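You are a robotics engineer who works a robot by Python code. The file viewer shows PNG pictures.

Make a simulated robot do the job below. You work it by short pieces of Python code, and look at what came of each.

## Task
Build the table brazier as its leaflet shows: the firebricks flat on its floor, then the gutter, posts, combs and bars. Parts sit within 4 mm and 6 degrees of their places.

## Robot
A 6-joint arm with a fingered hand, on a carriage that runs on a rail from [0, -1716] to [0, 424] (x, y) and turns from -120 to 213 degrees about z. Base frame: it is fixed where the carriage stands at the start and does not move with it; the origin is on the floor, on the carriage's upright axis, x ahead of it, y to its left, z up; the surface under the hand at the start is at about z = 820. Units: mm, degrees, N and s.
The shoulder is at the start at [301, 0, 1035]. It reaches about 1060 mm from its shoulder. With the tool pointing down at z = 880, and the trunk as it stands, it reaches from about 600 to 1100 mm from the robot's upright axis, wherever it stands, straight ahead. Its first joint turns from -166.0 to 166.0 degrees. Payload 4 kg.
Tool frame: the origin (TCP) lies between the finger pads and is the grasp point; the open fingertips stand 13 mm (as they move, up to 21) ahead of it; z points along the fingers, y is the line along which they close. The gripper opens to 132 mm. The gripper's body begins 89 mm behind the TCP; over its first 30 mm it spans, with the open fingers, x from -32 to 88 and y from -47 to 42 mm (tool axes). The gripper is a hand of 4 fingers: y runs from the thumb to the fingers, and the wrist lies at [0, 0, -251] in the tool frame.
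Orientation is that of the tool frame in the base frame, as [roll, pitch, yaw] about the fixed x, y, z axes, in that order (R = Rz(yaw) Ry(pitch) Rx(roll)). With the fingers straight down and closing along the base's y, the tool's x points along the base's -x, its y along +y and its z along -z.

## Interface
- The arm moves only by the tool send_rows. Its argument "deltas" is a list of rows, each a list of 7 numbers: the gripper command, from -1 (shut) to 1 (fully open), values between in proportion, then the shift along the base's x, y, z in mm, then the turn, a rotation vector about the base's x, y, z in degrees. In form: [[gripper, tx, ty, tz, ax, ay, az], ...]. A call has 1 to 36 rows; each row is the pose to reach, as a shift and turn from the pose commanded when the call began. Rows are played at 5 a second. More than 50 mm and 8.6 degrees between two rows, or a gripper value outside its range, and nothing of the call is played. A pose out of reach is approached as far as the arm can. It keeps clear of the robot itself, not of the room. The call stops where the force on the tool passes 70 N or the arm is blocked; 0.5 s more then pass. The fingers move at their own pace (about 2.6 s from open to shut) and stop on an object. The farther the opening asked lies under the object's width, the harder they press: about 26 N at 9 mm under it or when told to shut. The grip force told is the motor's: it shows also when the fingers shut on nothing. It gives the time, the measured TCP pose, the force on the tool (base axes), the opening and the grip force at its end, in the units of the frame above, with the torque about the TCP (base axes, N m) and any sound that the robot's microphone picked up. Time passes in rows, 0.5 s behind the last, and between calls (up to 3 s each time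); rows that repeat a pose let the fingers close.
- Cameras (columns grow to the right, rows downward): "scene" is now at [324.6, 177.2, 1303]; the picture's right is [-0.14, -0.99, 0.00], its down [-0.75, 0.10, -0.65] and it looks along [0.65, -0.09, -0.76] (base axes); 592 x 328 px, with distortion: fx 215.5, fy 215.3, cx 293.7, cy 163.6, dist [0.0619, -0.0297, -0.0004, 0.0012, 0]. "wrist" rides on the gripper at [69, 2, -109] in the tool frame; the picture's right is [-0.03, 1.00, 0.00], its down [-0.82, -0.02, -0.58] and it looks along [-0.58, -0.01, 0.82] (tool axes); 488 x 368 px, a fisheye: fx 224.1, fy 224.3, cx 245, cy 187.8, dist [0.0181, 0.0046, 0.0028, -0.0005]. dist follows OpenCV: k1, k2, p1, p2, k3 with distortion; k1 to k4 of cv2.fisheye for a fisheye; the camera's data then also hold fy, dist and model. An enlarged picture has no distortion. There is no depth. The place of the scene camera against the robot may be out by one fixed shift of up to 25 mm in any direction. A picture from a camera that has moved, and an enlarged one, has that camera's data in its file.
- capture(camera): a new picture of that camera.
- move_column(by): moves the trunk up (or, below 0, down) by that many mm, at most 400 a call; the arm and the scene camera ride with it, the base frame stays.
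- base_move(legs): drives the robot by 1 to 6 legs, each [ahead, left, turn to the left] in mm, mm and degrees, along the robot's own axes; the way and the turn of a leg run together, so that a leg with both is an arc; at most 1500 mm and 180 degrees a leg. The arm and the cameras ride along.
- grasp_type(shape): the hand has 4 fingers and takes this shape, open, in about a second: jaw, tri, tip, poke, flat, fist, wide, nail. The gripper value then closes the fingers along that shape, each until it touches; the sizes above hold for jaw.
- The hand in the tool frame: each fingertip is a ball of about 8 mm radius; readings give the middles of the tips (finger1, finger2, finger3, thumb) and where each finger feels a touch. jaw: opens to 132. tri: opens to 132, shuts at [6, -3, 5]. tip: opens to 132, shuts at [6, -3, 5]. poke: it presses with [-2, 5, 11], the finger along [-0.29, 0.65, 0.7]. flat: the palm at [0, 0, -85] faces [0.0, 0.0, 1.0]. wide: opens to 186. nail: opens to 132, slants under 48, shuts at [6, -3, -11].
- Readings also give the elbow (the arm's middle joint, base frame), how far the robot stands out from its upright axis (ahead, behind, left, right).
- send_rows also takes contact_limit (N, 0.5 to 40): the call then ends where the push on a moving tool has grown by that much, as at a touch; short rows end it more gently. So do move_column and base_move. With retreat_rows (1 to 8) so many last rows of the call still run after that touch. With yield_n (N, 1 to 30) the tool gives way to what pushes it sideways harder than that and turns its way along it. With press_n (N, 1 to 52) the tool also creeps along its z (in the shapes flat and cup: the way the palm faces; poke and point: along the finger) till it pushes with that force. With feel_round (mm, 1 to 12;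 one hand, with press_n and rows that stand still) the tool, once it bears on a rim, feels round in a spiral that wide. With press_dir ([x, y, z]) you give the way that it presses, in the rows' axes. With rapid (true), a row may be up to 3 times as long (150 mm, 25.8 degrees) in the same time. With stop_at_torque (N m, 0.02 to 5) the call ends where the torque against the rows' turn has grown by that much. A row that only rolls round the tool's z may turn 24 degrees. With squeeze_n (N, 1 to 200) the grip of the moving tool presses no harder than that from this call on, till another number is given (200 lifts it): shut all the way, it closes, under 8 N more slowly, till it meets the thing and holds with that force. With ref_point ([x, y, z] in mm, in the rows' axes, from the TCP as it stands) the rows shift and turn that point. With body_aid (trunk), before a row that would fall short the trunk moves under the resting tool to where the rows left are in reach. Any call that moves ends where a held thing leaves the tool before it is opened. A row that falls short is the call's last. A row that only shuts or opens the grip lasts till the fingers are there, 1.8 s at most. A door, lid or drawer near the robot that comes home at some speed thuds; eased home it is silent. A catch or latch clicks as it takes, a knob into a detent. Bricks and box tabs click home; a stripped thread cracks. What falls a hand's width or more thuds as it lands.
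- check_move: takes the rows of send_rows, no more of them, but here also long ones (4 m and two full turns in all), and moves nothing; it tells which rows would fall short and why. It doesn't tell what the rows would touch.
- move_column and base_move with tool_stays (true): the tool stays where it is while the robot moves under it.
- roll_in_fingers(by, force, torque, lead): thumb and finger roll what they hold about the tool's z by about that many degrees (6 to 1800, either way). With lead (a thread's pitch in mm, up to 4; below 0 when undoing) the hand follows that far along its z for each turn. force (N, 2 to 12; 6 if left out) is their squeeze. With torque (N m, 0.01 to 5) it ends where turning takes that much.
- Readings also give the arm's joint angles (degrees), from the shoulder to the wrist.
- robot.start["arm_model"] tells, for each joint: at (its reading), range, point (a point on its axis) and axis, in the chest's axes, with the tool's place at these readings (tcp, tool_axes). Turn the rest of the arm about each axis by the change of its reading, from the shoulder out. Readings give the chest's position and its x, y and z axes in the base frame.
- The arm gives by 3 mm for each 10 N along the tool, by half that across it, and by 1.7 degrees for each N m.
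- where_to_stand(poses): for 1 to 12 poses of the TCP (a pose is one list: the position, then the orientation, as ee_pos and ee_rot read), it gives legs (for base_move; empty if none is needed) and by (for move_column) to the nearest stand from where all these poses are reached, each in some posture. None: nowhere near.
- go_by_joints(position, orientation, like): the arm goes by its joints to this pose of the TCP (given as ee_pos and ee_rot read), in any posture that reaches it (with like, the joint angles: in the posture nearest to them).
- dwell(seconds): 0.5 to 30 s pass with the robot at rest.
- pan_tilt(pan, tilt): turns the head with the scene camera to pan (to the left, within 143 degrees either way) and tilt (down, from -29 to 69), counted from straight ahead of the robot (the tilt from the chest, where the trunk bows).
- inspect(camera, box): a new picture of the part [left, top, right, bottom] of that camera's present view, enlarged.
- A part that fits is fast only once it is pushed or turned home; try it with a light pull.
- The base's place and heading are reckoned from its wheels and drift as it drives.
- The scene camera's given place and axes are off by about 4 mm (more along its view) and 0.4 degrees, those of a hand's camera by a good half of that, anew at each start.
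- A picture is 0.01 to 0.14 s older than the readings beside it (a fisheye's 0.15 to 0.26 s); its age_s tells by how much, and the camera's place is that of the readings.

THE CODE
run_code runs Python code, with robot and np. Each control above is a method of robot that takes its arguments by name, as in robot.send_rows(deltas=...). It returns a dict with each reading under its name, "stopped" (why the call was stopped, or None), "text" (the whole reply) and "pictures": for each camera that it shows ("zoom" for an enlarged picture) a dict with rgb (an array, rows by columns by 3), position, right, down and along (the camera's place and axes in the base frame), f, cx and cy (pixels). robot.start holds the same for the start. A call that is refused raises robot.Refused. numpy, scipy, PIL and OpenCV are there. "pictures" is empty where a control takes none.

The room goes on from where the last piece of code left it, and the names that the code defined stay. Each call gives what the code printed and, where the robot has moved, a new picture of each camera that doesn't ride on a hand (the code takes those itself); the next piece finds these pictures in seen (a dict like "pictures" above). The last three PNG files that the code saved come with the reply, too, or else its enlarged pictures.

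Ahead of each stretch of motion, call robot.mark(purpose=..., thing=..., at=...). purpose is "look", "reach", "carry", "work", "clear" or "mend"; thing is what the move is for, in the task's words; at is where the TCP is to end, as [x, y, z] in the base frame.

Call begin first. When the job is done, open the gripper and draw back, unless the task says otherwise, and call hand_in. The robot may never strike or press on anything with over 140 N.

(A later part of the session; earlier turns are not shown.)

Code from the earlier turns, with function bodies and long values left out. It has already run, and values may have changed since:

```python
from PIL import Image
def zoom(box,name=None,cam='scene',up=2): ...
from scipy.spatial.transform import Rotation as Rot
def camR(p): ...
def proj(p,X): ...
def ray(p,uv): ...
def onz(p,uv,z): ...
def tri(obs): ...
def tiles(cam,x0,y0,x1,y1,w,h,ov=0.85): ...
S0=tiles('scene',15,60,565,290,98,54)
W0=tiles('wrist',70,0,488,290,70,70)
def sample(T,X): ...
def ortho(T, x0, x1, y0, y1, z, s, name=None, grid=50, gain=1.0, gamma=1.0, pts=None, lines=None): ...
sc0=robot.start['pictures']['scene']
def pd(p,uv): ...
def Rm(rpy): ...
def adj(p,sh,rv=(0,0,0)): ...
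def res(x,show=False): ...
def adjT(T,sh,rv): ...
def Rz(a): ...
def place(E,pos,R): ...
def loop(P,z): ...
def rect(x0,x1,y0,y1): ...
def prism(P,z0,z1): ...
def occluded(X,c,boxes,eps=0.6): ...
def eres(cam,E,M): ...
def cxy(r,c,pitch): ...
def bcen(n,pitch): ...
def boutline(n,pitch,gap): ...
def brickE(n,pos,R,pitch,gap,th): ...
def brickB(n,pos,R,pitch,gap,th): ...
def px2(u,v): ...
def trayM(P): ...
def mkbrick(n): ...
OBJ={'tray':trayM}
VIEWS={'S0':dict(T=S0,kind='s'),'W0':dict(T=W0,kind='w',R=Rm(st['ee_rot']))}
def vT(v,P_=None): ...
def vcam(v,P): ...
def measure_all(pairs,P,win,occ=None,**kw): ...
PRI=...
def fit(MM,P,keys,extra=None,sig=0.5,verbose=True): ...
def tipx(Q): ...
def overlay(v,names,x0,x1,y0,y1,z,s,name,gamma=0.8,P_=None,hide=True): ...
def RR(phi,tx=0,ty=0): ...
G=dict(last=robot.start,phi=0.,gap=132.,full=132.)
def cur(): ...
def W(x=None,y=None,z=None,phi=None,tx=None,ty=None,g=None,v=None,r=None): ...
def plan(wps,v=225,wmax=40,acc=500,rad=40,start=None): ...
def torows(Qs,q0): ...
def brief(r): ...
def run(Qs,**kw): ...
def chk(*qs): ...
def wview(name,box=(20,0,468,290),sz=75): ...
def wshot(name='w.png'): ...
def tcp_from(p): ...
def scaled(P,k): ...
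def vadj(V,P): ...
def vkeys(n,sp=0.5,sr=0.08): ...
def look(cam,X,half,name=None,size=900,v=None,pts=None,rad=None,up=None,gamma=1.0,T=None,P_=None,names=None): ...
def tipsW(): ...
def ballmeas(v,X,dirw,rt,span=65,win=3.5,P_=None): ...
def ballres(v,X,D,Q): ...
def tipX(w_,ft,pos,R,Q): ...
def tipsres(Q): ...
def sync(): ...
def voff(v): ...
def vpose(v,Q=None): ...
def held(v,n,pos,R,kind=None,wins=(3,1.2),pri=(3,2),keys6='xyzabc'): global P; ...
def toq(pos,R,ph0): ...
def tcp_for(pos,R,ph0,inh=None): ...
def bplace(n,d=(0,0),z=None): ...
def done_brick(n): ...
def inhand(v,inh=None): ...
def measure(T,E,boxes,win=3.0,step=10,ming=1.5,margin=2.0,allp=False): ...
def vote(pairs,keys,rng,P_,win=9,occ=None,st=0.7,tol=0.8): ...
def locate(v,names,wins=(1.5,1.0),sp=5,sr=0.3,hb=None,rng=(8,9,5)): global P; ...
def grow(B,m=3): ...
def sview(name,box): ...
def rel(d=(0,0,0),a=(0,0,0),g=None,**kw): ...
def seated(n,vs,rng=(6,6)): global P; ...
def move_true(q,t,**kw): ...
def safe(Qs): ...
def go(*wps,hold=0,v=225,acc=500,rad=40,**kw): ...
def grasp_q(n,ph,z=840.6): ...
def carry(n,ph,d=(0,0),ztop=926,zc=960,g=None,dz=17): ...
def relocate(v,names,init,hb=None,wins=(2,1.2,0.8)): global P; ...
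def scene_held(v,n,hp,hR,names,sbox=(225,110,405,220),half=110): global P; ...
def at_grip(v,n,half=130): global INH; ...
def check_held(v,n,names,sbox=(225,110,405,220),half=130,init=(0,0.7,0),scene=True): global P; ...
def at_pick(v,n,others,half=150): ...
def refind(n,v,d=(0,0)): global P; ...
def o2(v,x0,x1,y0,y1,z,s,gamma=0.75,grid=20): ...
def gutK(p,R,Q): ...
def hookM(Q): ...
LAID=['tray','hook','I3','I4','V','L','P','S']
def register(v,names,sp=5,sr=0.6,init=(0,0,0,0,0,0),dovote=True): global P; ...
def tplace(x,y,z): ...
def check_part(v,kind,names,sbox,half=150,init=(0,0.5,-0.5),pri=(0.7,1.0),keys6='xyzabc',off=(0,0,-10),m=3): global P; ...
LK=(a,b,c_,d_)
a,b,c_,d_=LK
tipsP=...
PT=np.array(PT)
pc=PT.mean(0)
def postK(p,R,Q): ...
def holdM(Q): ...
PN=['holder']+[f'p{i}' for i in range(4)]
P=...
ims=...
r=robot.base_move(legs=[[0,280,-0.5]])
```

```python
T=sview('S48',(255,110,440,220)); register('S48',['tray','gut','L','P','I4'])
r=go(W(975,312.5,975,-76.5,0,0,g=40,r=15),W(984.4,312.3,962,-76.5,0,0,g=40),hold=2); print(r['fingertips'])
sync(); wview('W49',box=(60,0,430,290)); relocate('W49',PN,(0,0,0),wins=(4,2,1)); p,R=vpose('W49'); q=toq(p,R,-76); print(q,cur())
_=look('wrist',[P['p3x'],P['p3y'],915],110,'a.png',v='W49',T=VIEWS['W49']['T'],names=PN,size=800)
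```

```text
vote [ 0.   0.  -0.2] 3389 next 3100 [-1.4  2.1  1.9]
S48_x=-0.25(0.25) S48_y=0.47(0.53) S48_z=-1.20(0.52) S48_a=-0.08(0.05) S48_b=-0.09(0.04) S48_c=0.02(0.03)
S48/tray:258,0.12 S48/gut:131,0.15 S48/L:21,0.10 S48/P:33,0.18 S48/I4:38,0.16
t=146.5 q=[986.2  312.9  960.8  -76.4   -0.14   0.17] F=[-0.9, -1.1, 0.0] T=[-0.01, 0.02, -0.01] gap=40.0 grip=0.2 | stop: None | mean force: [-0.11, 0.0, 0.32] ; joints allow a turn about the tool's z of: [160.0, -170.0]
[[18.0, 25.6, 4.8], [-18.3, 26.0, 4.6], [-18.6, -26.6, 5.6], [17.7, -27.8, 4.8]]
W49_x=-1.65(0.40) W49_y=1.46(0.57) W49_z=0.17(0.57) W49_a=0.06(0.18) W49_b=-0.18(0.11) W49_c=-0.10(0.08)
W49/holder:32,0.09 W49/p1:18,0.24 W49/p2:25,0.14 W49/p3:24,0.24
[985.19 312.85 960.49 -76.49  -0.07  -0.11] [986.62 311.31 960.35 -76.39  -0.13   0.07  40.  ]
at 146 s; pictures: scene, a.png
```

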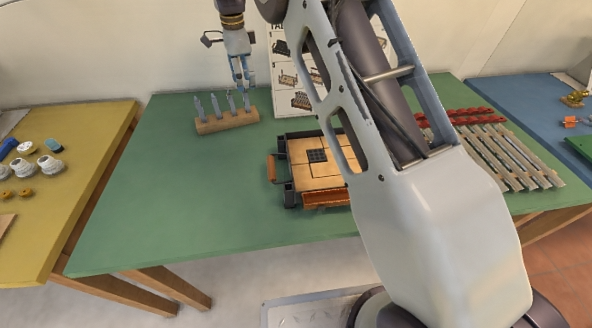

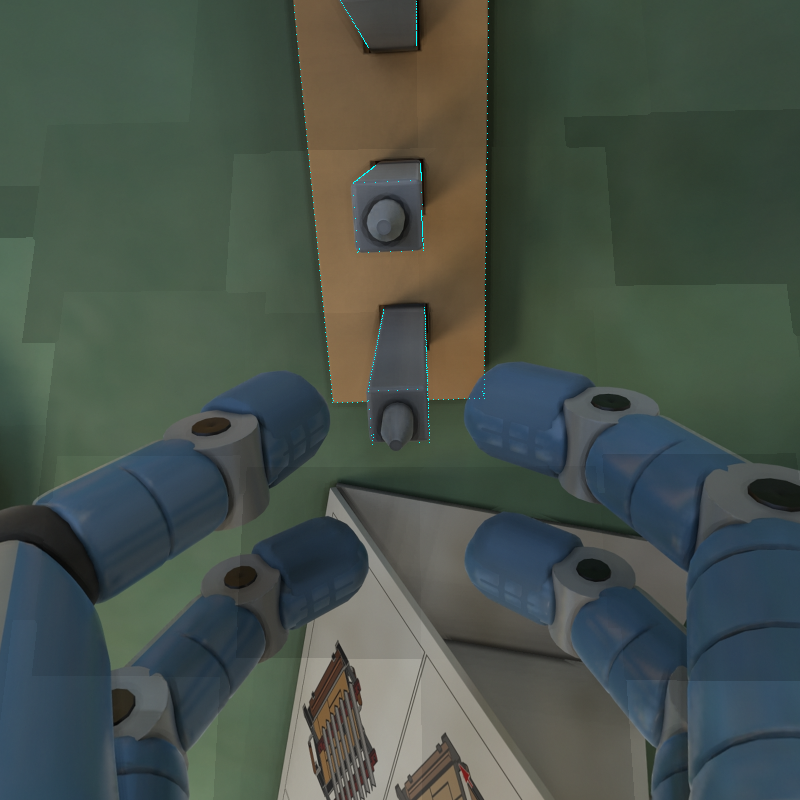

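```python
def post_q(i,z,ph=None):
    ph=P[f'p{i}a']-90 if ph is None else ph; R=RR(ph); return np.r_[np.array([P[f'p{i}x'],P[f'p{i}y'],z])-R@[18,-0.5,0],ph,0,0]
gq=post_q(3,919,-76.5); print(gq)
r=go(move_true(q,np.r_[gq[:2],950,gq[3:]],r=8),move_true(q,gq),v=70,hold=2)
sync(); wview('W50',box=(60,0,430,290)); relocate('W50',PN,(-1.5,1.4,0),wins=(3,1.5,1)); p,R=vpose('W50'); q=toq(p,R,-76); print(q,'post in hand',R.T@(np.array([P['p3x'],P['p3y'],P['pz']])-p),r['fingertips'])
_=look('wrist',[P['p3x'],P['p3y'],905],80,'a.png',v='W50',T=VIEWS['W50']['T'],names=PN,size=700)
```

```text
[984.76 300.04 919.   -76.5    0.     0.  ]
t=147.9 q=[984.6  300.9  921.7  -76.4   -0.14   0.17] F=[0.3, -0.5, 0.1] T=[0.0, -0.01, 0.06] gap=40.4 grip=0.0 | stop: None | mean force: [-0.25, -0.29, -0.47] ; joints allow a turn about the tool's z of: [160.0, -170.0]
W50_x=-0.60(0.47) W50_y=1.41(0.59) W50_z=-0.23(0.59) W50_a=-0.03(0.24) W50_b=-0.06(0.16) W50_c=-0.19(0.14)
W50/holder:22,0.08 W50/p1:2,0.34 W50/p2:14,0.25 W50/p3:18,0.10
[984.42 300.98 921.03 -76.53  -0.13  -0.02] post in hand [16.99 -0.4  -4.9 ] [[18.0, 26.9, 4.8], [-18.0, 26.5, 4.8], [-17.8, -27.9, 5.4], [17.7, -27.8, 4.8]]
at 148 s; pictures: scene, a.png
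```

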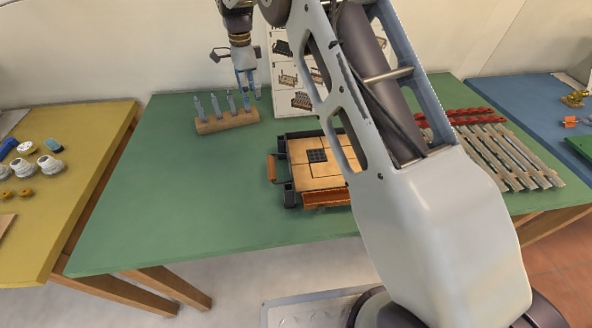

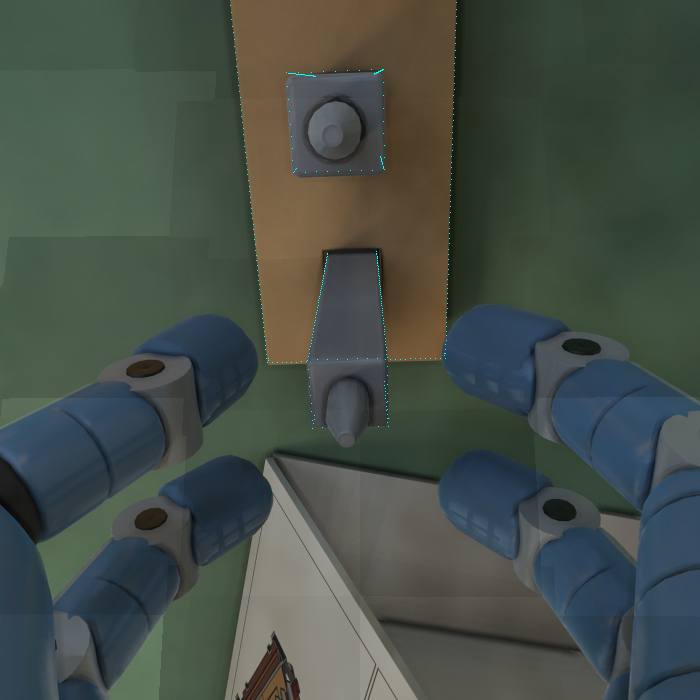

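```python
c=cur(); r=run(np.array([np.r_[c[:6],0]]*3)); print(r['fingertips'])
```

```text
t=150.0 q=[984.6  300.8  921.7  -76.4   -0.14   0.17] F=[-0.3, 0.1, 0.4] T=[-0.01, 0.03, 0.04] gap=8.6 grip=25.7 | stop: None | mean force: [0.09, -0.07, -0.07] ; touch: [[17.5, 9.0, 3.8], -, -, [18.1, -7.0, 5.3]] ; joints allow a turn about the tool's z of: [160.0, -170.0]
[[17.9, 15.9, 4.1], [-18.6, 4.7, 5.1], [-18.2, -6.3, 3.8], [18.2, -12.9, 5.3]]
at 150 s; pictures: scene
```

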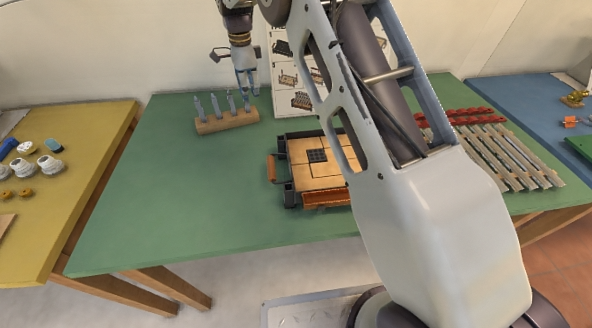

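```python
robot.mark(purpose='carry',thing='post',at=[774,-129,925])
r=go(rel((0,0,35),v=60,r=8),rel((-12,-6,62)),v=120,hold=2); print(r['fingertips'])
sync(); wview('W51',box=(100,0,390,290)); OBJ.pop('p3'); PN.remove('p3'); vkeys('W51')
INH=(np.array([17.,1.,-4.9]),RR(-76.5).T@Rz(13.5))
hp,hR=inhand('W51')
a=look('wrist',hp-[0,0,50],60,v='W51',T=VIEWS['W51']['T'],size=700); T=sview('S51',(190,60,290,140)); vkeys('S51'); b=look('scene',hp-[0,0,50],75,v='S51',T=T,size=700,up=[0,0,1])
Image.fromarray(np.hstack([np.array(a['I']),np.array(b['I'])])).save('a.png')
```

```text
t=151.6 q=[971.3  295.4  982.7  -76.5   -0.14   0.17] F=[0.2, -0.1, -0.7] T=[-0.01, 0.02, -0.05] gap=8.0 grip=25.4 | stop: None | mean force: [-0.31, 0.1, -0.47] ; touch: [[17.3, 9.7, 3.8], -, -, [17.7, -5.4, 4.2]] ; joints allow a turn about the tool's z of: [160.0, -170.0]
[[18.0, 14.3, 3.3], [-18.5, 4.1, 4.1], [-17.7, -5.2, 4.2], [17.5, -10.7, 3.9]]
at 152 s; pictures: scene, a.png
```

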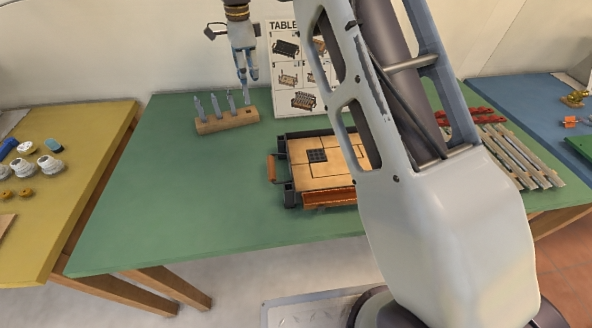

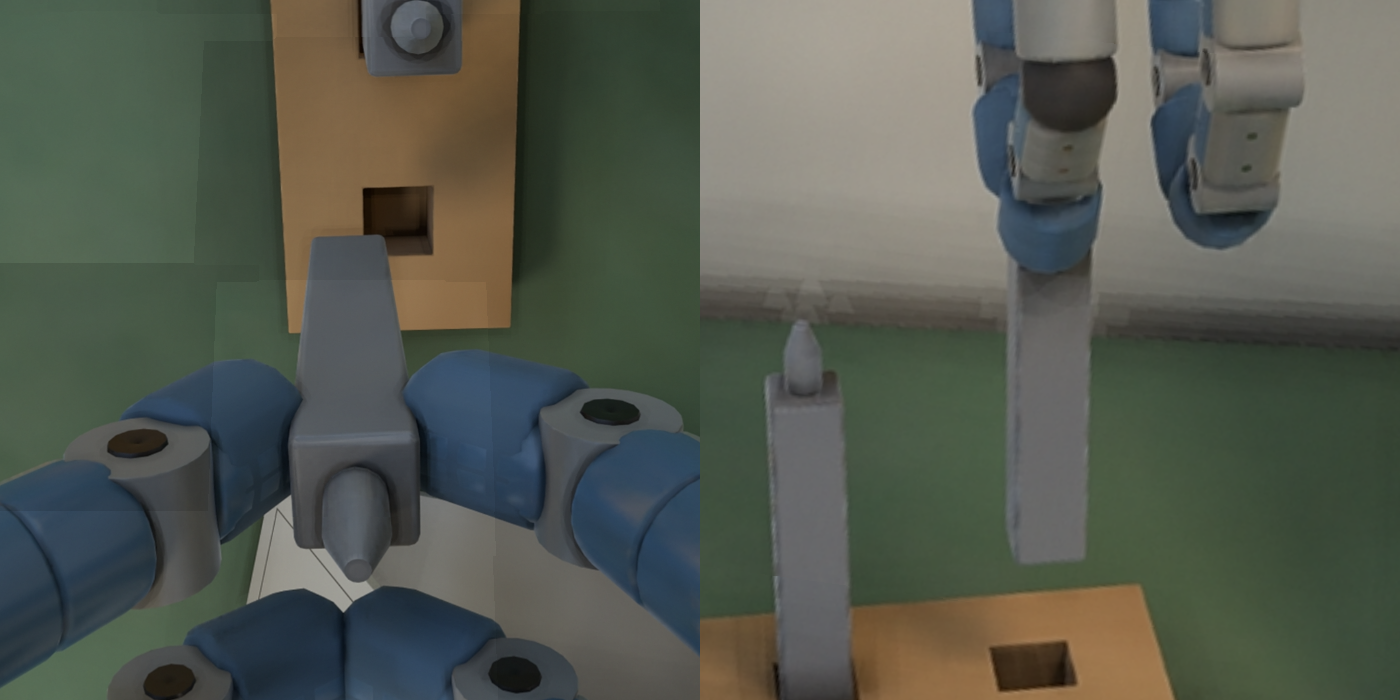

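```python
def wview(name,box=(20,0,468,290),sz=75):
    r=G['last']; T=tiles('wrist',*box,sz,sz); VIEWS[name]=dict(T=T,kind='w',R=Rm(r['ee_rot']),q=cur(),tips=np.array(r['fingertips']),pos=np.array(r['ee_pos']))
    R=Rm(r['ee_rot']); bx=[]
    for tp in r['fingertips']:
        sg=np.sign(tp[1]); k1=np.array([tp[0],sg*(abs(tp[1])*0.72+26),-14]); k2=np.array([tp[0],sg*(abs(tp[1])*0.45+42),-42]); k3=np.array([tp[0],sg*35,-85])
        for A,B in((np.array(tp)+[0,sg*5,0],k1),(k1,k2),(k2,k3)):
            for u in(0,.33,.66,1):
                c=A*(1-u)+u*B; bx.append((np.array(r['ee_pos']),R,c-10.5,c+10.5))
    bx.append((np.array(r['ee_pos']),R,[-35,-45,-140],[35,45,-85]))
    VIEWS[name]['boxes']=bx
    return T
wview('W51',box=(100,0,390,290))
relocate('W51',PN,(-1,1.4,0),hb=grow(postK(hp,hR,P)[1],3),wins=(3,1.5,1))
for a in 'xyzabc': P['S51_'+a]=P['S48_'+a]
P['plen']=100.; hp,hR=inhand('W51'); hp,hR=held(['W51','S51'],None,hp,hR,kind=postK,wins=(5,3,1.5),pri=(1.5,2))
for win in(3,1.5,0.8):
    M=measure_all([('W51','h'),('S51','h')],P,win,occ=['h'],step=4,margin=1.5); P=fit(M,P,['h'+a for a in 'xyzabc']+['plen','pw'],verbose=win<1)
ims=[np.array(look(c_,hp-[0,0,50],65,v=v,T=VIEWS[v]['T'],size=700,names=['h']+PN)['I']) for c_,v in(('wrist','W51'),('scene','S51'))]
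Image.fromarray(np.hstack(ims)).save('a.png')
E=OBJ['h'](P); p,R=vpose('W51'); hp,hR=E[1][0][0],E[1][0][1]; INH=(R.T@(hp-p),R.T@hR); print(hp,Rot.from_matrix(hR).as_euler('zyx',degrees=True)[::-1],INH[0])
```

```text
W51_x=-0.02(0.65) W51_y=0.60(0.79) W51_z=0.74(0.71) W51_a=-0.04(0.21) W51_b=0.01(0.16) W51_c=-0.10(0.13)
W51/holder:27,0.03 W51/p1:13,0.16 W51/p2:13,0.09
hx=0.98(0.19) hy=-0.20(0.17) hz=0.76(0.35) ha=0.61(0.16) hb=1.00(0.19) hc=0.16(0.70)
W51/h:37,0.22 S51/h:57,0.35
hx=0.88(0.17) hy=-0.20(0.13) hz=1.25(0.35) ha=0.46(0.11) hb=0.92(0.16) hc=-0.41(0.55) plen=100.65(0.50) pw=7.83(0.05)
W51/h:48,0.06 S51/h:80,0.11
[969.74 312.58 989.42] [ 0.41  0.95 13.01] [16.61  1.81 -6.15]
at 152 s; pictures: a.png
```

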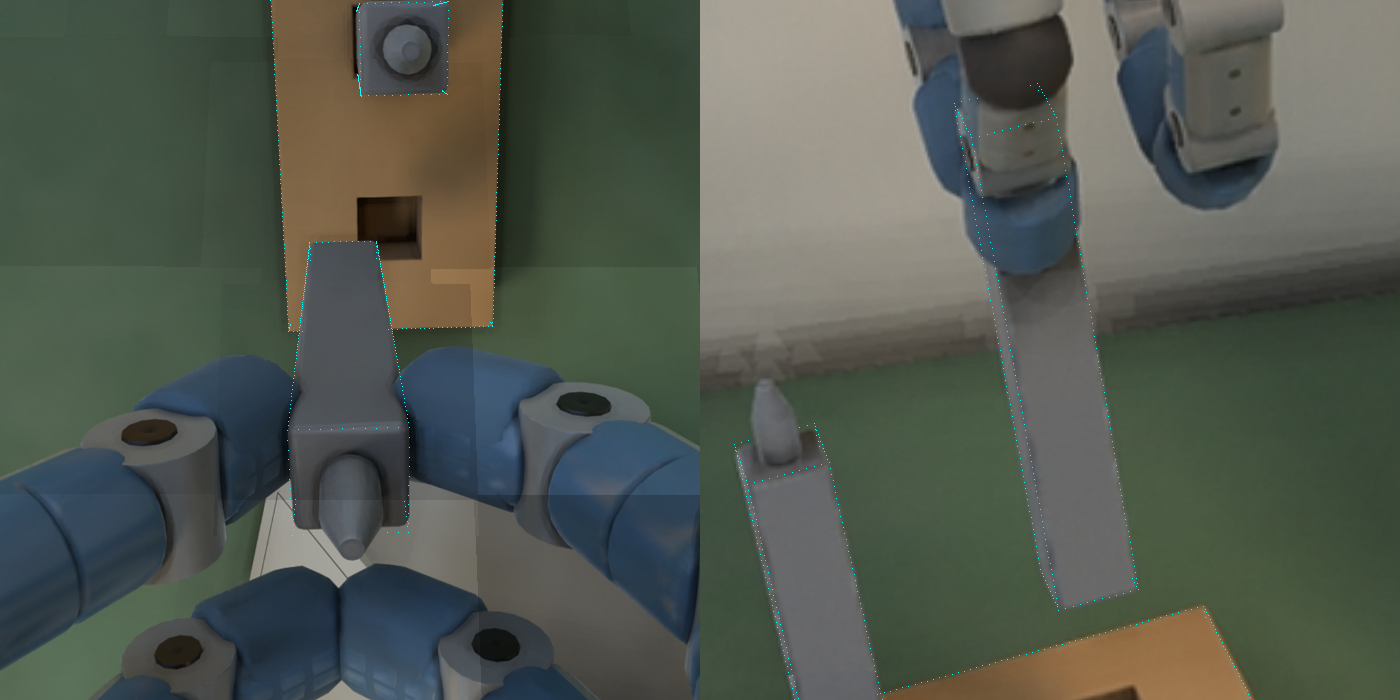

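```python
P['plen']=100.3
SOCK={'FR':(85,-166),'NR':(-85,-166),'FL':(85,166),'NL':(-85,166)}
def sock(s,z=None): return tplace(*SOCK[s],P['zs'] if z is None else z)
def post_carry(s,first=None):
    q=tcp_for(sock(s,P['zs']+P['plen']+5),Rz(P['ba']),-90); print(q); assert abs(q[3]+90)<5
    c=cur(); u=q[:2]-np.array([880,300]); u/=np.linalg.norm(u)
    wps=(first or [])+[W(885,min(c[1],330)-20,1015,-80,r=60),W(q[0]-u[0]*6,q[1]-u[1]*6,1012,*q[3:],r=10),W(*q,v=60)]
    r=go(*wps,v=200,acc=350,hold=2); assert not r['stopped']; print(r['fingertips']); return r
def post_check(v,s,names,sbox=None,init=(0,0.7,-0.5),z0=None,half=32,plen=False):
    global P,INH
    sync(); wview(v,box=(20,0,468,290)); vkeys(v); hp,hR=inhand(v)
    relocate(v,names,init,hb=grow(postK(hp,hR,P)[1],2),wins=(2.5,1.5,0.8)); hp,hR=inhand(v)
    X=sock(s); uv=proj(adj(dict(sc0,**{k:seen_cam()[k] for k in('position','right','down','along')}),[P['csx'],P['csy'],P['csz']]),[X+[0,0,40]])[0]
    sv='S'+v; T=sview(sv,sbox or (int(uv[0]-60),int(uv[1]-45),int(uv[0]+60),int(uv[1]+55))); k=vkeys(sv,0.7,0.03); VIEWS[sv]['boxes']=grow(postK(hp,hR,P)[1],3)
    for a in 'xyzabc': P[sv+'_'+a]=P['S48_'+a]; PRI[sv+'_'+a]=(P['S48_'+a],PRI[sv+'_'+a][1])
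    for win in(1.5,0.8): M=measure_all([(sv,a) for a in names],P,win,occ=[a for a in OBJ if a!='h'],step=6); P=fit(M,P,k,verbose=win<1)
    VIEWS[sv]['boxes']=[]
    hp,hR=held([v,sv],None,hp,hR,kind=postK,wins=(2.5,1.5),pri=(1.2,1.2))
    M=measure_all([(v,'h'),(sv,'h')],P,0.8,occ=['h','tray'],step=4,margin=1.5); P=fit(M,P,['h'+a for a in 'xyzabc'])
    E=OBJ['h'](P); hp,hR=E[1][0][0],E[1][0][1]; p,R=vpose(v); INH=(R.T@(hp-p),R.T@hR)
    ft=hp-hR[:,2]*P['plen']; e=Rot.from_matrix(hR).as_euler('zyx',degrees=True)[::-1]
    print('foot - socket',ft-X,'tilt/yaw',e,'in hand',INH[0])
    ims=[np.array(look(c_,X+[0,0,6],half,v=u,T=VIEWS[u]['T'],size=600,names=['h']+names,gamma=0.7)['I']) for c_,u in(('wrist',v),('scene',sv))]
    Image.fromarray(np.hstack(ims)).save('a.png'); return ft,hp,hR
def seen_cam(): return robot.inspect(camera='scene',box=[0,0,592,328])['pictures']['zoom']
r=post_carry('FR')
ft,hp,hR=post_check('W52','FR',LAID+['gut'])
```

```text
[ 772.81 -127.89  994.85  -89.64   -0.66   -0.79]
t=155.3 q=[ 772.4  -128.6   995.4   -89.4    -0.59   -0.51] F=[0.0, -0.5, -0.3] T=[-0.03, -0.03, -0.02] gap=7.8 grip=25.6 | stop: None | mean force: [0.04, -0.27, -0.95] ; touch: [[18.4, 9.9, 3.5], -, -, [18.0, -5.7, 3.8]] ; joints allow a turn about the tool's z of: [190.0, -140.0]
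[[18.0, 14.3, 3.3], [-18.5, 4.1, 4.1], [-17.7, -5.2, 4.2], [17.5, -10.7, 3.9]]
W52_x=1.86(0.50) W52_y=2.57(0.44) W52_z=-0.64(0.38) W52_a=-0.23(0.10) W52_b=0.16(0.12) W52_c=-0.10(0.04)
W52/tray:98,0.22 W52/hook:1,0.49 W52/I3:20,0.30 W52/I4:66,0.23 W52/L:8,0.22 W52/P:67,0.19 W52/S:16,0.06 W52/gut:30,0.16
SW52_x=-1.85(0.37) SW52_y=1.15(0.33) SW52_z=-0.34(0.39) SW52_a=-0.09(0.03) SW52_b=-0.08(0.03) SW52_c=0.04(0.03)
SW52/tray:115,0.24 SW52/I3:39,0.23 SW52/I4:54,0.17 SW52/P:42,0.11 SW52/S:29,0.25
hx=-0.16(0.19) hy=-0.80(0.22) hz=-0.58(0.30) ha=0.56(0.19) hb=-0.15(0.17) hc=-1.50(0.69)
W52/h:35,0.05 SW52/h:56,0.20
hx=-0.21(0.15) hy=-0.76(0.18) hz=-0.54(0.23) ha=0.60(0.16) hb=-0.14(0.13) hc=-2.07(0.56)
W52/h:53,0.05 SW52/h:80,0.16
foot - socket [-0.21 -0.49  4.73] tilt/yaw [ 0.29  0.11 -2.06] in hand [15.86  1.58 -5.6 ]
at 155 s; pictures: scene, a.png
```

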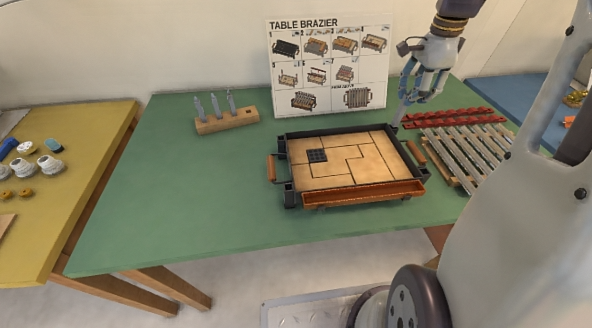

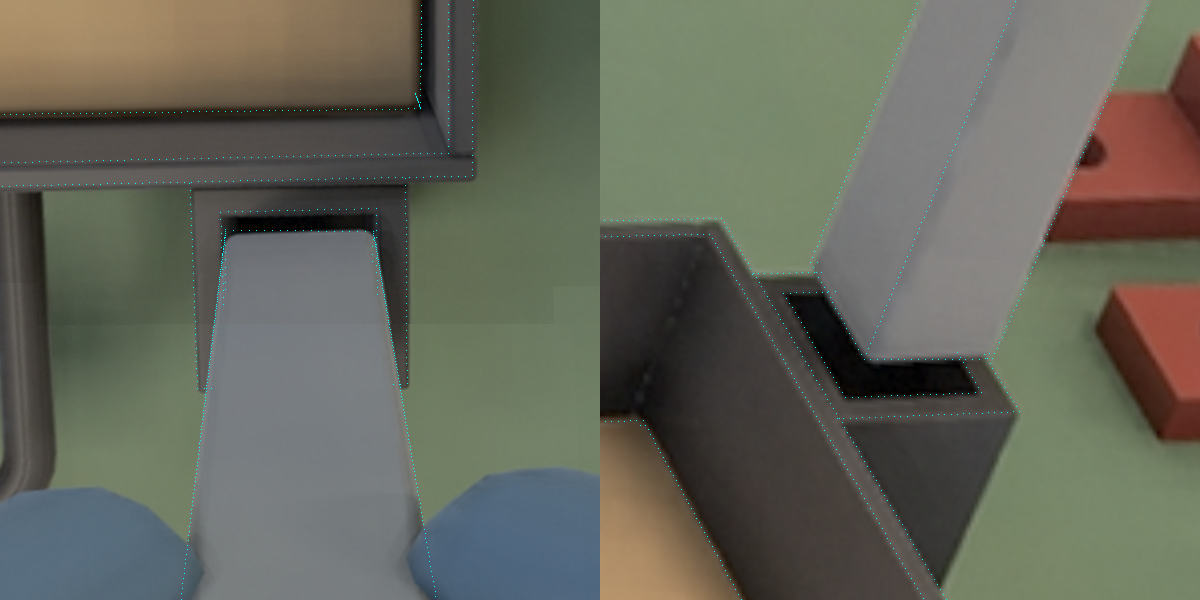

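```python
z0=cur()[2]
r=go(rel((0.2,0.3,-14),(0.5,0,0)),v=25,contact_limit=3,hold=1); print(z0-cur()[2])
```

```text
t=156.5 q=[ 774.8  -128.5   982.7   -89.4    -0.7    -0.41] F=[0.0, 0.1, -1.4] T=[-0.02, 0.02, -0.01] gap=7.9 grip=25.6 | stop: None | touch: [[17.7, 9.9, 3.3], -, -, [17.4, -6.6, 4.1]] ; joints allow a turn about the tool's z of: [190.0, -140.0]
12.893791117999967
at 157 s; pictures: scene
```

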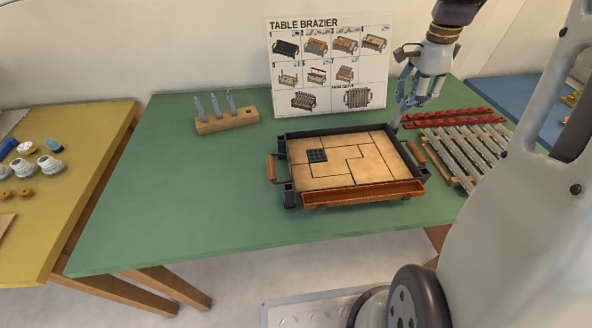

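```python
ft,hp,hR=post_check('W53','FR',LAID+['gut'],init=(1.5,2,-0.5))
```

```text
W53_x=-3.50(0.45) W53_y=0.29(0.47) W53_z=-0.50(0.39) W53_a=-0.06(0.11) W53_b=-0.60(0.12) W53_c=-0.05(0.04)
W53/tray:94,0.18 W53/hook:1,0.53 W53/I3:20,0.16 W53/I4:69,0.15 W53/L:5,0.34 W53/P:62,0.31 W53/S:16,0.41 W53/gut:33,0.19
SW53_x=-1.80(0.37) SW53_y=1.14(0.33) SW53_z=-0.37(0.39) SW53_a=-0.09(0.03) SW53_b=-0.08(0.03) SW53_c=0.04(0.03)
SW53/tray:111,0.26 SW53/I3:39,0.22 SW53/I4:54,0.17 SW53/P:42,0.10 SW53/S:29,0.24
hx=0.09(0.19) hy=1.21(0.24) hz=0.50(0.33) ha=-0.58(0.24) hb=0.74(0.18) hc=-0.34(0.74)
W53/h:37,0.15 SW53/h:55,0.28
hx=0.03(0.19) hy=1.20(0.23) hz=0.45(0.37) ha=-0.49(0.25) hb=0.67(0.19) hc=-0.50(0.63)
W53/h:44,0.14 SW53/h:68,0.15
foot - socket [ 0.09  0.47 -7.81] tilt/yaw [-0.06  0.14 -2.41] in hand [17.06  1.64 -6.07]
at 157 s; pictures: a.png
```

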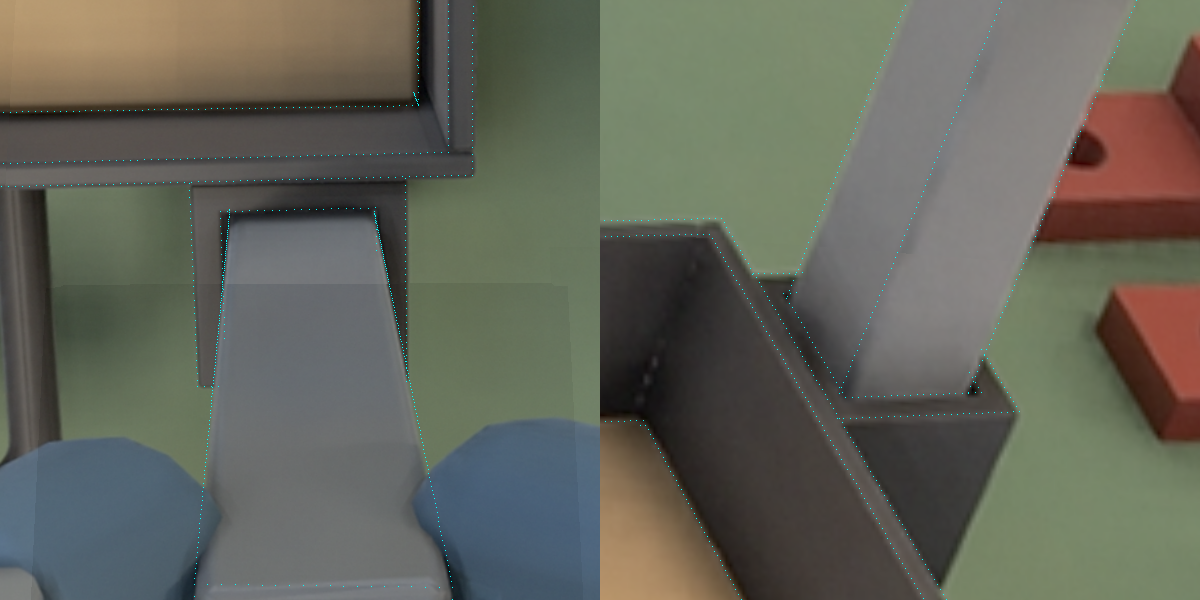

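```python
z0=cur()[2]; ztop0=hp[2]
r=go(rel((0,0,-67)),v=40,contact_limit=5); print(z0-cur()[2], 'post top',ztop0-(z0-cur()[2]))
```

```text
t=158.9 q=[ 772.9  -127.7   946.9   -89.4    -0.59   -0.51] F=[-0.4, 0.2, -0.2] T=[-0.01, -0.04, 0.01] gap=8.1 grip=26.4 | stop: stopped in row 6: the force on the tool changed by as much as was asked; the commanded pose now lies on the row's line, as far along as the tool got | touch: [[17.8, 9.1, 3.6], -, -, [17.6, -6.7, 4.2]] ; joints allow a turn about the tool's z of: [190.0, -140.0] ; stopped in row 6: the force on the tool changed by as much as was asked; the commanded pose now lies on the row's line, as far along as the tool got
35.73029074100009 post top 952.3297854047622
at 159 s; pictures: scene
```

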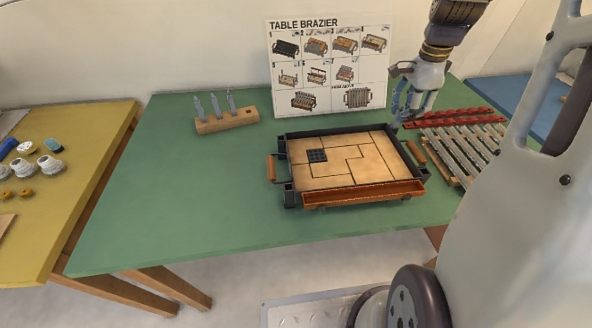

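```python
def release_post():
    robot.mark(purpose='clear',thing='post',at=[round(a) for a in cur()[:3]+[0,0,50]])
    c=cur(); return run(np.array([np.r_[c[:6],36]]*2))
def placed_post(s):
    P[s+'x'],P[s+'y'],P[s+'z']=sock(s,952.3); P[s+'a']=0.
    OBJ[s]=lambda Q: postK([Q[s+'x'],Q[s+'y'],Q[s+'z']],Rz(Q[s+'a']),Q); OBJ.pop('h',None)
def reach_post(i,v,init=(-0.8,1.2,0)):
    global P
    gq=post_q(i,919.5,-76.5); robot.mark(purpose='reach',thing='post',at=[round(a) for a in gq[:3]]); c=cur()
    r=go(W(c[0],c[1],1003,v=120,r=15,g=38),W(gq[0]-60,gq[1]-25,995,-77,0,0,g=40,r=50),W(gq[0],gq[1],975,*gq[3:],r=12),W(gq[0],gq[1],955,*gq[3:],v=80),hold=2)
    sync(); wview(v,box=(60,0,430,290)); relocate(v,PN,init,wins=(4,2,1)); p,R=vpose(v); q=toq(p,R,-76); print(q,gq)
    look('wrist',[P[f'p{i}x'],P[f'p{i}y'],905],80,'a.png',v=v,T=VIEWS[v]['T'],names=PN,size=600); return q,gq
release_post(); placed_post('FR')
q,gq=reach_post(2,'W54')
```

```text
t=160.5 q=[ 773.   -130.2   945.8   -89.1    -0.59   -0.41] F=[0.2, -0.1, -0.4] T=[0.0, 0.01, 0.03] gap=36.4 grip=0.0 | stop: None | mean force: [0.14, -0.07, 0.1] ; joints allow a turn about the tool's z of: [190.0, -140.0]
t=164.5 q=[973.8  349.6  956.6  -76.7    0.38  -0.32] F=[0.5, -0.3, 0.3] T=[-0.01, 0.03, 0.0] gap=39.3 grip=0.1 | stop: None | mean force: [0.33, -0.02, -0.18] ; joints allow a turn about the tool's z of: [160.0, -180.0]
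W54_x=-0.66(0.41) W54_y=0.91(0.53) W54_z=-0.18(0.59) W54_a=0.11(0.16) W54_b=-0.03(0.12) W54_c=-0.07(0.07)
W54/holder:42,0.07 W54/p0:12,0.06 W54/p1:10,0.16 W54/p2:20,0.06
[972.66 349.76 955.73 -76.78   0.26  -0.45] [973.01 348.63 919.5  -76.5    0.     0.  ]
at 164 s; pictures: scene, a.png
```

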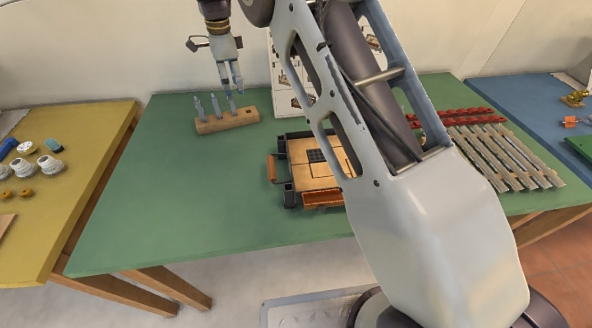

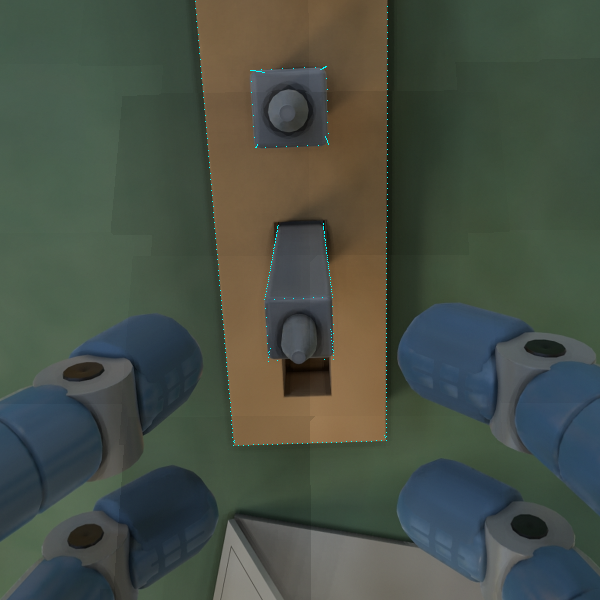

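```python
def take_post(i,q,v):
    global INH
    gq=np.r_[np.array([P[f'p{i}x'],P[f'p{i}y'],919.5])-RR(-76.5)@[18,1.2,0],-76.5,0,0]
    r=go(move_true(q,np.r_[gq[:2],945,gq[3:]],r=5),move_true(q,gq,g=32),v=80)
    c=cur(); r=run(np.array([np.r_[c[:6],0]]*3)); print(r['fingertips']); assert r['grip_force']>20 and 5<r['finger_gap']<12
    sync(); wview(v,box=(100,0,390,290)); vkeys(v); n=f'p{i}'; OBJ.pop(n); PN.remove(n)
    hp,hR=np.array([P[n+'x'],P[n+'y'],P['pz']]),Rz(13.5)
    relocate(v,PN,(-0.7,1,0),hb=grow(postK(hp,hR,P)[1],3),wins=(3,1.5,1))
    hp,hR=held(v,None,hp,hR,kind=postK,wins=(2,1),pri=(1,0.5),keys6='xyab'); p,R=vpose(v); INH=(R.T@(hp-p),R.T@hR); print(INH[0])
    c=cur(); return [W(c[0],c[1],c[2]+35,v=70,r=8),W(c[0]-15,c[1]-10,c[2]+75,r=25)]
first=take_post(2,q,'W55')
robot.mark(purpose='carry',thing='post',at=[604,-129,947])
r=post_carry('NR',first)
LAID2=LAID+['gut']
ft,hp,hR=post_check('W56','NR',LAID2)
```

```text
t=165.7 q=[971.8  349.5  918.7  -76.2   -0.29   0.34] F=[-0.2, -0.5, -0.7] T=[0.02, -0.03, -0.01] gap=31.9 grip=0.1 | stop: None | joints allow a turn about the tool's z of: [160.0, -180.0]
t=167.4 q=[971.8  349.5  918.6  -76.2   -0.29   0.34] F=[-0.6, -0.8, -0.2] T=[0.0, -0.04, 0.01] gap=8.5 grip=18.0 | stop: None | mean force: [-0.05, 0.07, 0.03] ; touch: [[18.5, 9.4, 4.9], -, -, [17.2, -6.8, 3.9]] ; joints allow a turn about the tool's z of: [160.0, -180.0]
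[[18.6, 15.3, 5.4], [-17.9, 6.4, 5.3], [-18.0, -6.9, 6.6], [17.5, -14.8, 5.7]]
Traceback (most recent call last):
  File "code88", line 12, in <module>
    first=take_post(2,q,'W55')
  File "code88", line 6, in take_post
    c=cur(); r=run(np.array([np.r_[c[:6],0]]*3)); print(r['fingertips']); assert r['grip_force']>20 and 5<r['finger_gap']<12
                                                                                 ^^^^^^^^^^^^^^^^^^^^^^^^^^^^^^^^^^^^^^^^^^^
AssertionError
at 167 s; pictures: scene
```

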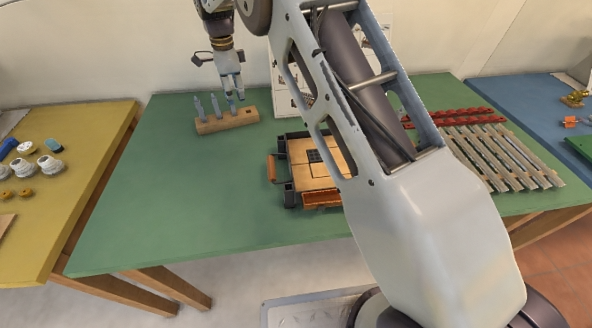

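```python
def grip_post(i,q):
    gq=np.r_[np.array([P[f'p{i}x'],P[f'p{i}y'],919.5])-RR(-76.5)@[18,1.2,0],-76.5,0,0]
    r=go(move_true(q,np.r_[gq[:2],945,gq[3:]],r=5),move_true(q,gq,g=32),v=80)
    c=cur(); r=run(np.array([np.r_[c[:6],0]]*4)); print(r['fingertips']); assert r['grip_force']>14 and 5<r['finger_gap']<12
def take_post(i,v):
    global INH
    sync(); wview(v,box=(100,0,390,290)); vkeys(v); n=f'p{i}'; OBJ.pop(n); PN.remove(n)
    hp,hR=np.array([P[n+'x'],P[n+'y'],P['pz']]),Rz(13.5)
    relocate(v,PN,(-0.7,1,0),hb=grow(postK(hp,hR,P)[1],3),wins=(3,1.5,1))
    hp,hR=held(v,None,hp,hR,kind=postK,wins=(2,1),pri=(1,0.5),keys6='xyab'); p,R=vpose(v); INH=(R.T@(hp-p),R.T@hR); print(INH[0])
    c=cur(); return [W(c[0],c[1],c[2]+35,v=70,r=8),W(c[0]-15,c[1]-10,c[2]+75,r=25)]
first=take_post(2,'W55')
robot.mark(purpose='carry',thing='post',at=[604,-129,947])
r=post_carry('NR',first)
LAID2=LAID+['gut']
ft,hp,hR=post_check('W56','NR',LAID2)
```

```text
W55_x=-0.94(0.54) W55_y=1.07(0.59) W55_z=-0.30(0.67) W55_a=-0.06(0.27) W55_b=-0.11(0.18) W55_c=-0.10(0.15)
W55/holder:20,0.05 W55/p0:6,0.07 W55/p1:10,0.18
hx=-0.09(0.16) hy=0.02(0.35) ha=-0.40(0.37) hb=-0.23(0.19)
W55/h:37,0.08
[17.72  0.58 -7.46]
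[ 603.88 -128.74  993.32  -89.78    0.2     0.31]
t=172.3 q=[ 601.7 -128.5  992.2  -90.     0.1    0.4] F=[0.6, 0.8, -1.3] T=[-0.01, 0.0, 0.0] gap=8.0 grip=26.3 | stop: None | mean force: [-0.23, -0.18, -0.75] ; touch: [[17.7, 9.5, 3.1], -, -, [18.3, -7.4, 4.0]] ; joints allow a turn about the tool's z of: [200.0, -130.0]
[[18.1, 12.3, 4.0], [-17.8, 3.1, 5.1], [-17.9, -5.8, 4.0], [18.3, -12.5, 4.8]]
W56_x=0.47(0.54) W56_y=0.07(0.48) W56_z=0.33(0.37) W56_a=-0.01(0.11) W56_b=-0.02(0.13) W56_c=0.04(0.04)
W56/tray:94,0.18 W56/hook:3,0.37 W56/I3:33,0.11 W56/I4:48,0.23 W56/P:51,0.11 W56/S:18,0.22 W56/gut:39,0.50
SW56_x=-0.13(0.24) SW56_y=0.49(0.33) SW56_z=-1.10(0.39) SW56_a=-0.08(0.03) SW56_b=-0.08(0.03) SW56_c=0.01(0.02)
SW56/tray:130,0.16 SW56/hook:10,0.50 SW56/I3:2,0.25 SW56/I4:61,0.16 SW56/P:21,0.13 SW56/gut:92,0.16
hx=0.38(0.16) hy=0.01(0.26) hz=-0.54(0.29) ha=1.47(0.22) hb=0.23(0.14) hc=1.78(0.72)
W56/h:37,0.15 SW56/h:55,0.15
hx=0.35(0.12) hy=-0.14(0.20) hz=-0.59(0.23) ha=1.58(0.17) hb=0.19(0.11) hc=2.03(0.58)
W56/h:56,0.12 SW56/h:81,0.11
foot - socket [-2.76  2.59  2.73] tilt/yaw [1.45 0.16 1.67] in hand [17.58  0.93 -6.87]
at 172 s; pictures: scene, a.png
```

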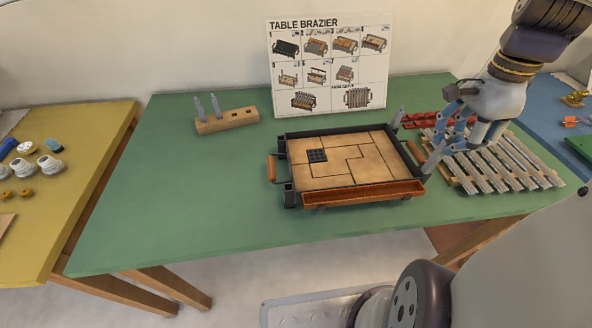

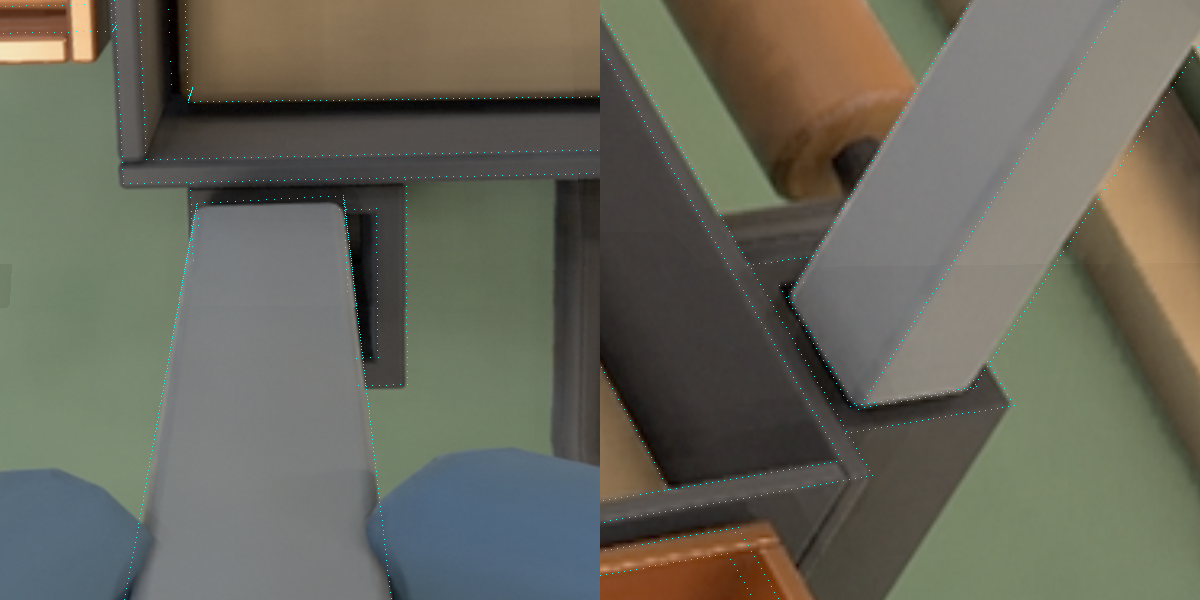

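```python
r=go(rel((2.8,-0.2,0),(-0.5,-1.25,0)),v=20,hold=2)
ft,hp,hR=post_check('W57','NR',LAID2,init=(0.4,0.1,0.3))
```

```text
t=173.0 q=[ 605.6  -129.4   992.    -90.5    -0.9     0.11] F=[-0.8, -0.6, -1.3] T=[-0.05, 0.01, -0.01] gap=8.0 grip=25.7 | stop: None | mean force: [0.0, 0.2, -1.05] ; touch: [[18.2, 8.3, 4.0], -, -, [18.4, -6.6, 3.7]] ; joints allow a turn about the tool's z of: [200.0, -140.0]
W57_x=0.38(0.61) W57_y=2.47(0.49) W57_z=-3.37(0.36) W57_a=-0.48(0.12) W57_b=-0.14(0.15) W57_c=0.02(0.04)
W57/tray:90,0.20 W57/hook:3,0.39 W57/I3:32,0.23 W57/I4:68,0.06 W57/P:50,0.40 W57/S:13,0.37 W57/gut:44,0.09
SW57_x=-0.08(0.24) SW57_y=0.51(0.33) SW57_z=-1.11(0.39) SW57_a=-0.08(0.03) SW57_b=-0.08(0.03) SW57_c=0.01(0.02)
SW57/tray:135,0.16 SW57/hook:10,0.51 SW57/I3:2,0.25 SW57/I4:61,0.17 SW57/P:21,0.13 SW57/gut:94,0.17
hx=0.07(0.18) hy=-1.23(0.29) hz=0.61(0.31) ha=-0.22(0.25) hb=0.11(0.16) hc=1.01(0.71)
W57/h:35,0.18 SW57/h:55,0.24
hx=0.07(0.14) hy=-1.24(0.22) hz=0.43(0.24) ha=-0.21(0.19) hb=0.05(0.12) hc=1.56(0.58)
W57/h:53,0.17 SW57/h:82,0.20
foot - socket [ 2.53 -0.84  0.66] tilt/yaw [-0.21 -0.15  2.74] in hand [16.33  1.01 -7.27]
at 173 s; pictures: scene, a.png
```

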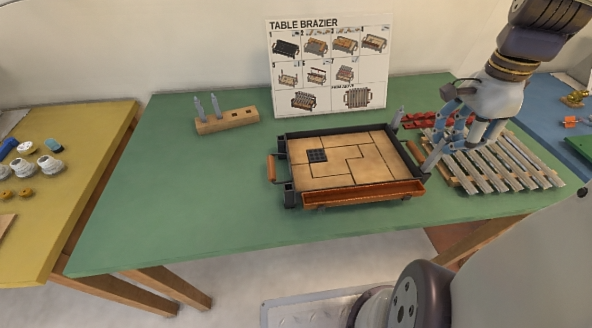

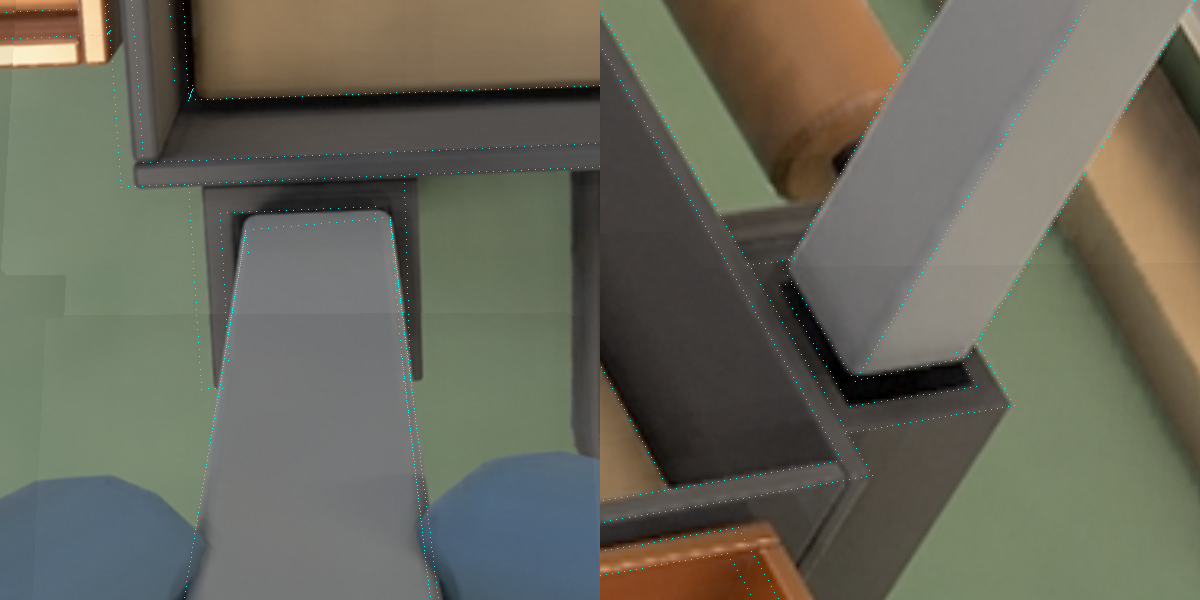

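```python
def sockM(s):
    def f(Q):
        cx,cy=SOCK[s]; so,si=Q['so'],Q['si']; b=np.sign(cy); z=Q['zs']; oy=Q['iy']+Q['wt']; ox=Q['ix']+Q['wt']; a=np.sign(cx)
        E=loop(rect(cx-si,cx+si,cy-si,cy+si),z)+[[(cx-so,cy+b*so,z),(cx+so,cy+b*so,z)],[(cx-so,cy-so,z),(cx-so,cy+so,z)],[(cx+so,cy-so,z),(cx+so,cy+so,z)]]
        E+=[[(a*ox,b*oy,Q['zr']),(a*(ox-50),b*oy,Q['zr'])],[(a*ox,b*oy,Q['zr']),(a*ox,b*(oy-25),Q['zr'])]]
        return place(E,[Q['bx'],Q['by'],0],Rz(Q['ba'])),[]
    return f
def reg2(v,names,local=None,hb=None,sp=2.5,sr=0.12,base=None,rng=(4.2,4.2,2.8)):
    global P
    k=vkeys(v,sp,sr); b0=VIEWS[v].get('boxes',[]); VIEWS[v]['boxes']=b0+(hb or []); occ=[n for n in OBJ if n not in('h','loc')]
    for a,u in zip(k,'xyzabc'): P[a]=P[base+'_'+u] if base else 0.; PRI[a]=(P[a],PRI[a][1])
    if rng: P=vote([(v,n) for n in names],k[:3],rng,P,occ=occ,win=5.5,tol=0.6)
    for win in(1.2,0.7): M=measure_all([(v,n) for n in names],P,win,occ=occ,step=7); P=fit(M,P,k,verbose=win<1)
    if local:
        OBJ['loc']=local; o=np.array([P[a] for a in k[:2]])
        for win in(1.2,0.7): M=measure_all([(v,'loc')],P,win,occ=occ,step=2.5,margin=1); P=fit(M,P,k[:2],verbose=False,sig=0.3)
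        print('  local shift',np.array([P[a] for a in k[:2]])-o,len(M[(v,'loc')])); OBJ.pop('loc')
    VIEWS[v]['boxes']=b0
def post_check(v,s,fresh=True,half=32):
    global P,INH
    names=['tray','gut']; X=sock(s); sv='S'+v
    if fresh:
        sync(); wview(v,box=(20,0,468,290))
        uv=proj(adj(dict(sc0,**{k:seen_cam()[k] for k in('position','right','down','along')}),[P['csx'],P['csy'],P['csz']]),[X+[0,0,40]])[0]
        sview(sv,(int(uv[0]-60),int(uv[1]-45),int(uv[0]+60),int(uv[1]+55)))
    for a in vkeys(v): P[a]=0.
    hp,hR=inhand(v)
    reg2(v,names,sockM(s),grow(postK(hp,hR,P)[1],1.0)); hp,hR=inhand(v)
    reg2(sv,names,sockM(s),grow(postK(hp,hR,P)[1],2),sp=0.7,sr=0.03,base='S48',rng=None)
    hp,hR=held([v,sv],None,hp,hR,kind=postK,wins=(2.5,1.5),pri=(1.5,1.5))
    M=measure_all([(v,'h'),(sv,'h')],P,0.8,occ=['h','tray'],step=4,margin=1.5); P=fit(M,P,['h'+a for a in 'xyzabc'],verbose=False)
    E=OBJ['h'](P); hp,hR=E[1][0][0],E[1][0][1]; p,R=vpose(v); INH=(R.T@(hp-p),R.T@hR)
    ft=hp-hR[:,2]*P['plen']; e=Rot.from_matrix(hR).as_euler('zyx',degrees=True)[::-1]
    print('foot - socket',ft-X,'tilt/yaw',e,'in hand',INH[0])
    ims=[np.array(look(c_,X+[0,0,6],half,v=u,T=VIEWS[u]['T'],size=600,names=['h']+names,gamma=0.7)['I']) for c_,u in(('wrist',v),('scene',sv))]
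    Image.fromarray(np.hstack(ims)).save('a.png'); return ft,hp,hR
INH=(np.array([17.58,0.93,-6.87]),INH[1])
ft,hp,hR=post_check('W57','NR',fresh=False)
```

```text
vote [ 1.4  0.7 -2.8] 823 next 763 [-0.7  1.4 -0.7]
W57_x=1.41(0.43) W57_y=0.85(0.36) W57_z=-2.89(0.27) W57_a=-0.00(0.09) W57_b=0.06(0.10) W57_c=0.02(0.05)
W57/tray:133,0.12 W57/gut:65,0.24
  local shift [0.42 0.23] 39
SW57_x=0.01(0.26) SW57_y=0.06(0.37) SW57_z=-1.47(0.41) SW57_a=-0.08(0.03) SW57_b=-0.09(0.03) SW57_c=0.01(0.03)
SW57/tray:116,0.05 SW57/gut:76,0.17
  local shift [-0.17  0.  ] 45
hx=-0.13(0.18) hy=-2.43(0.34) hz=-0.73(0.32) ha=-0.42(0.30) hb=-0.24(0.16) hc=0.34(0.63)
W57/h:38,0.34 SW57/h:55,0.15
foot - socket [ 3.54 -2.52 -0.69] tilt/yaw [-0.24 -0.23  3.18] in hand [15.24  0.79 -5.91]
at 173 s; pictures: a.png
```

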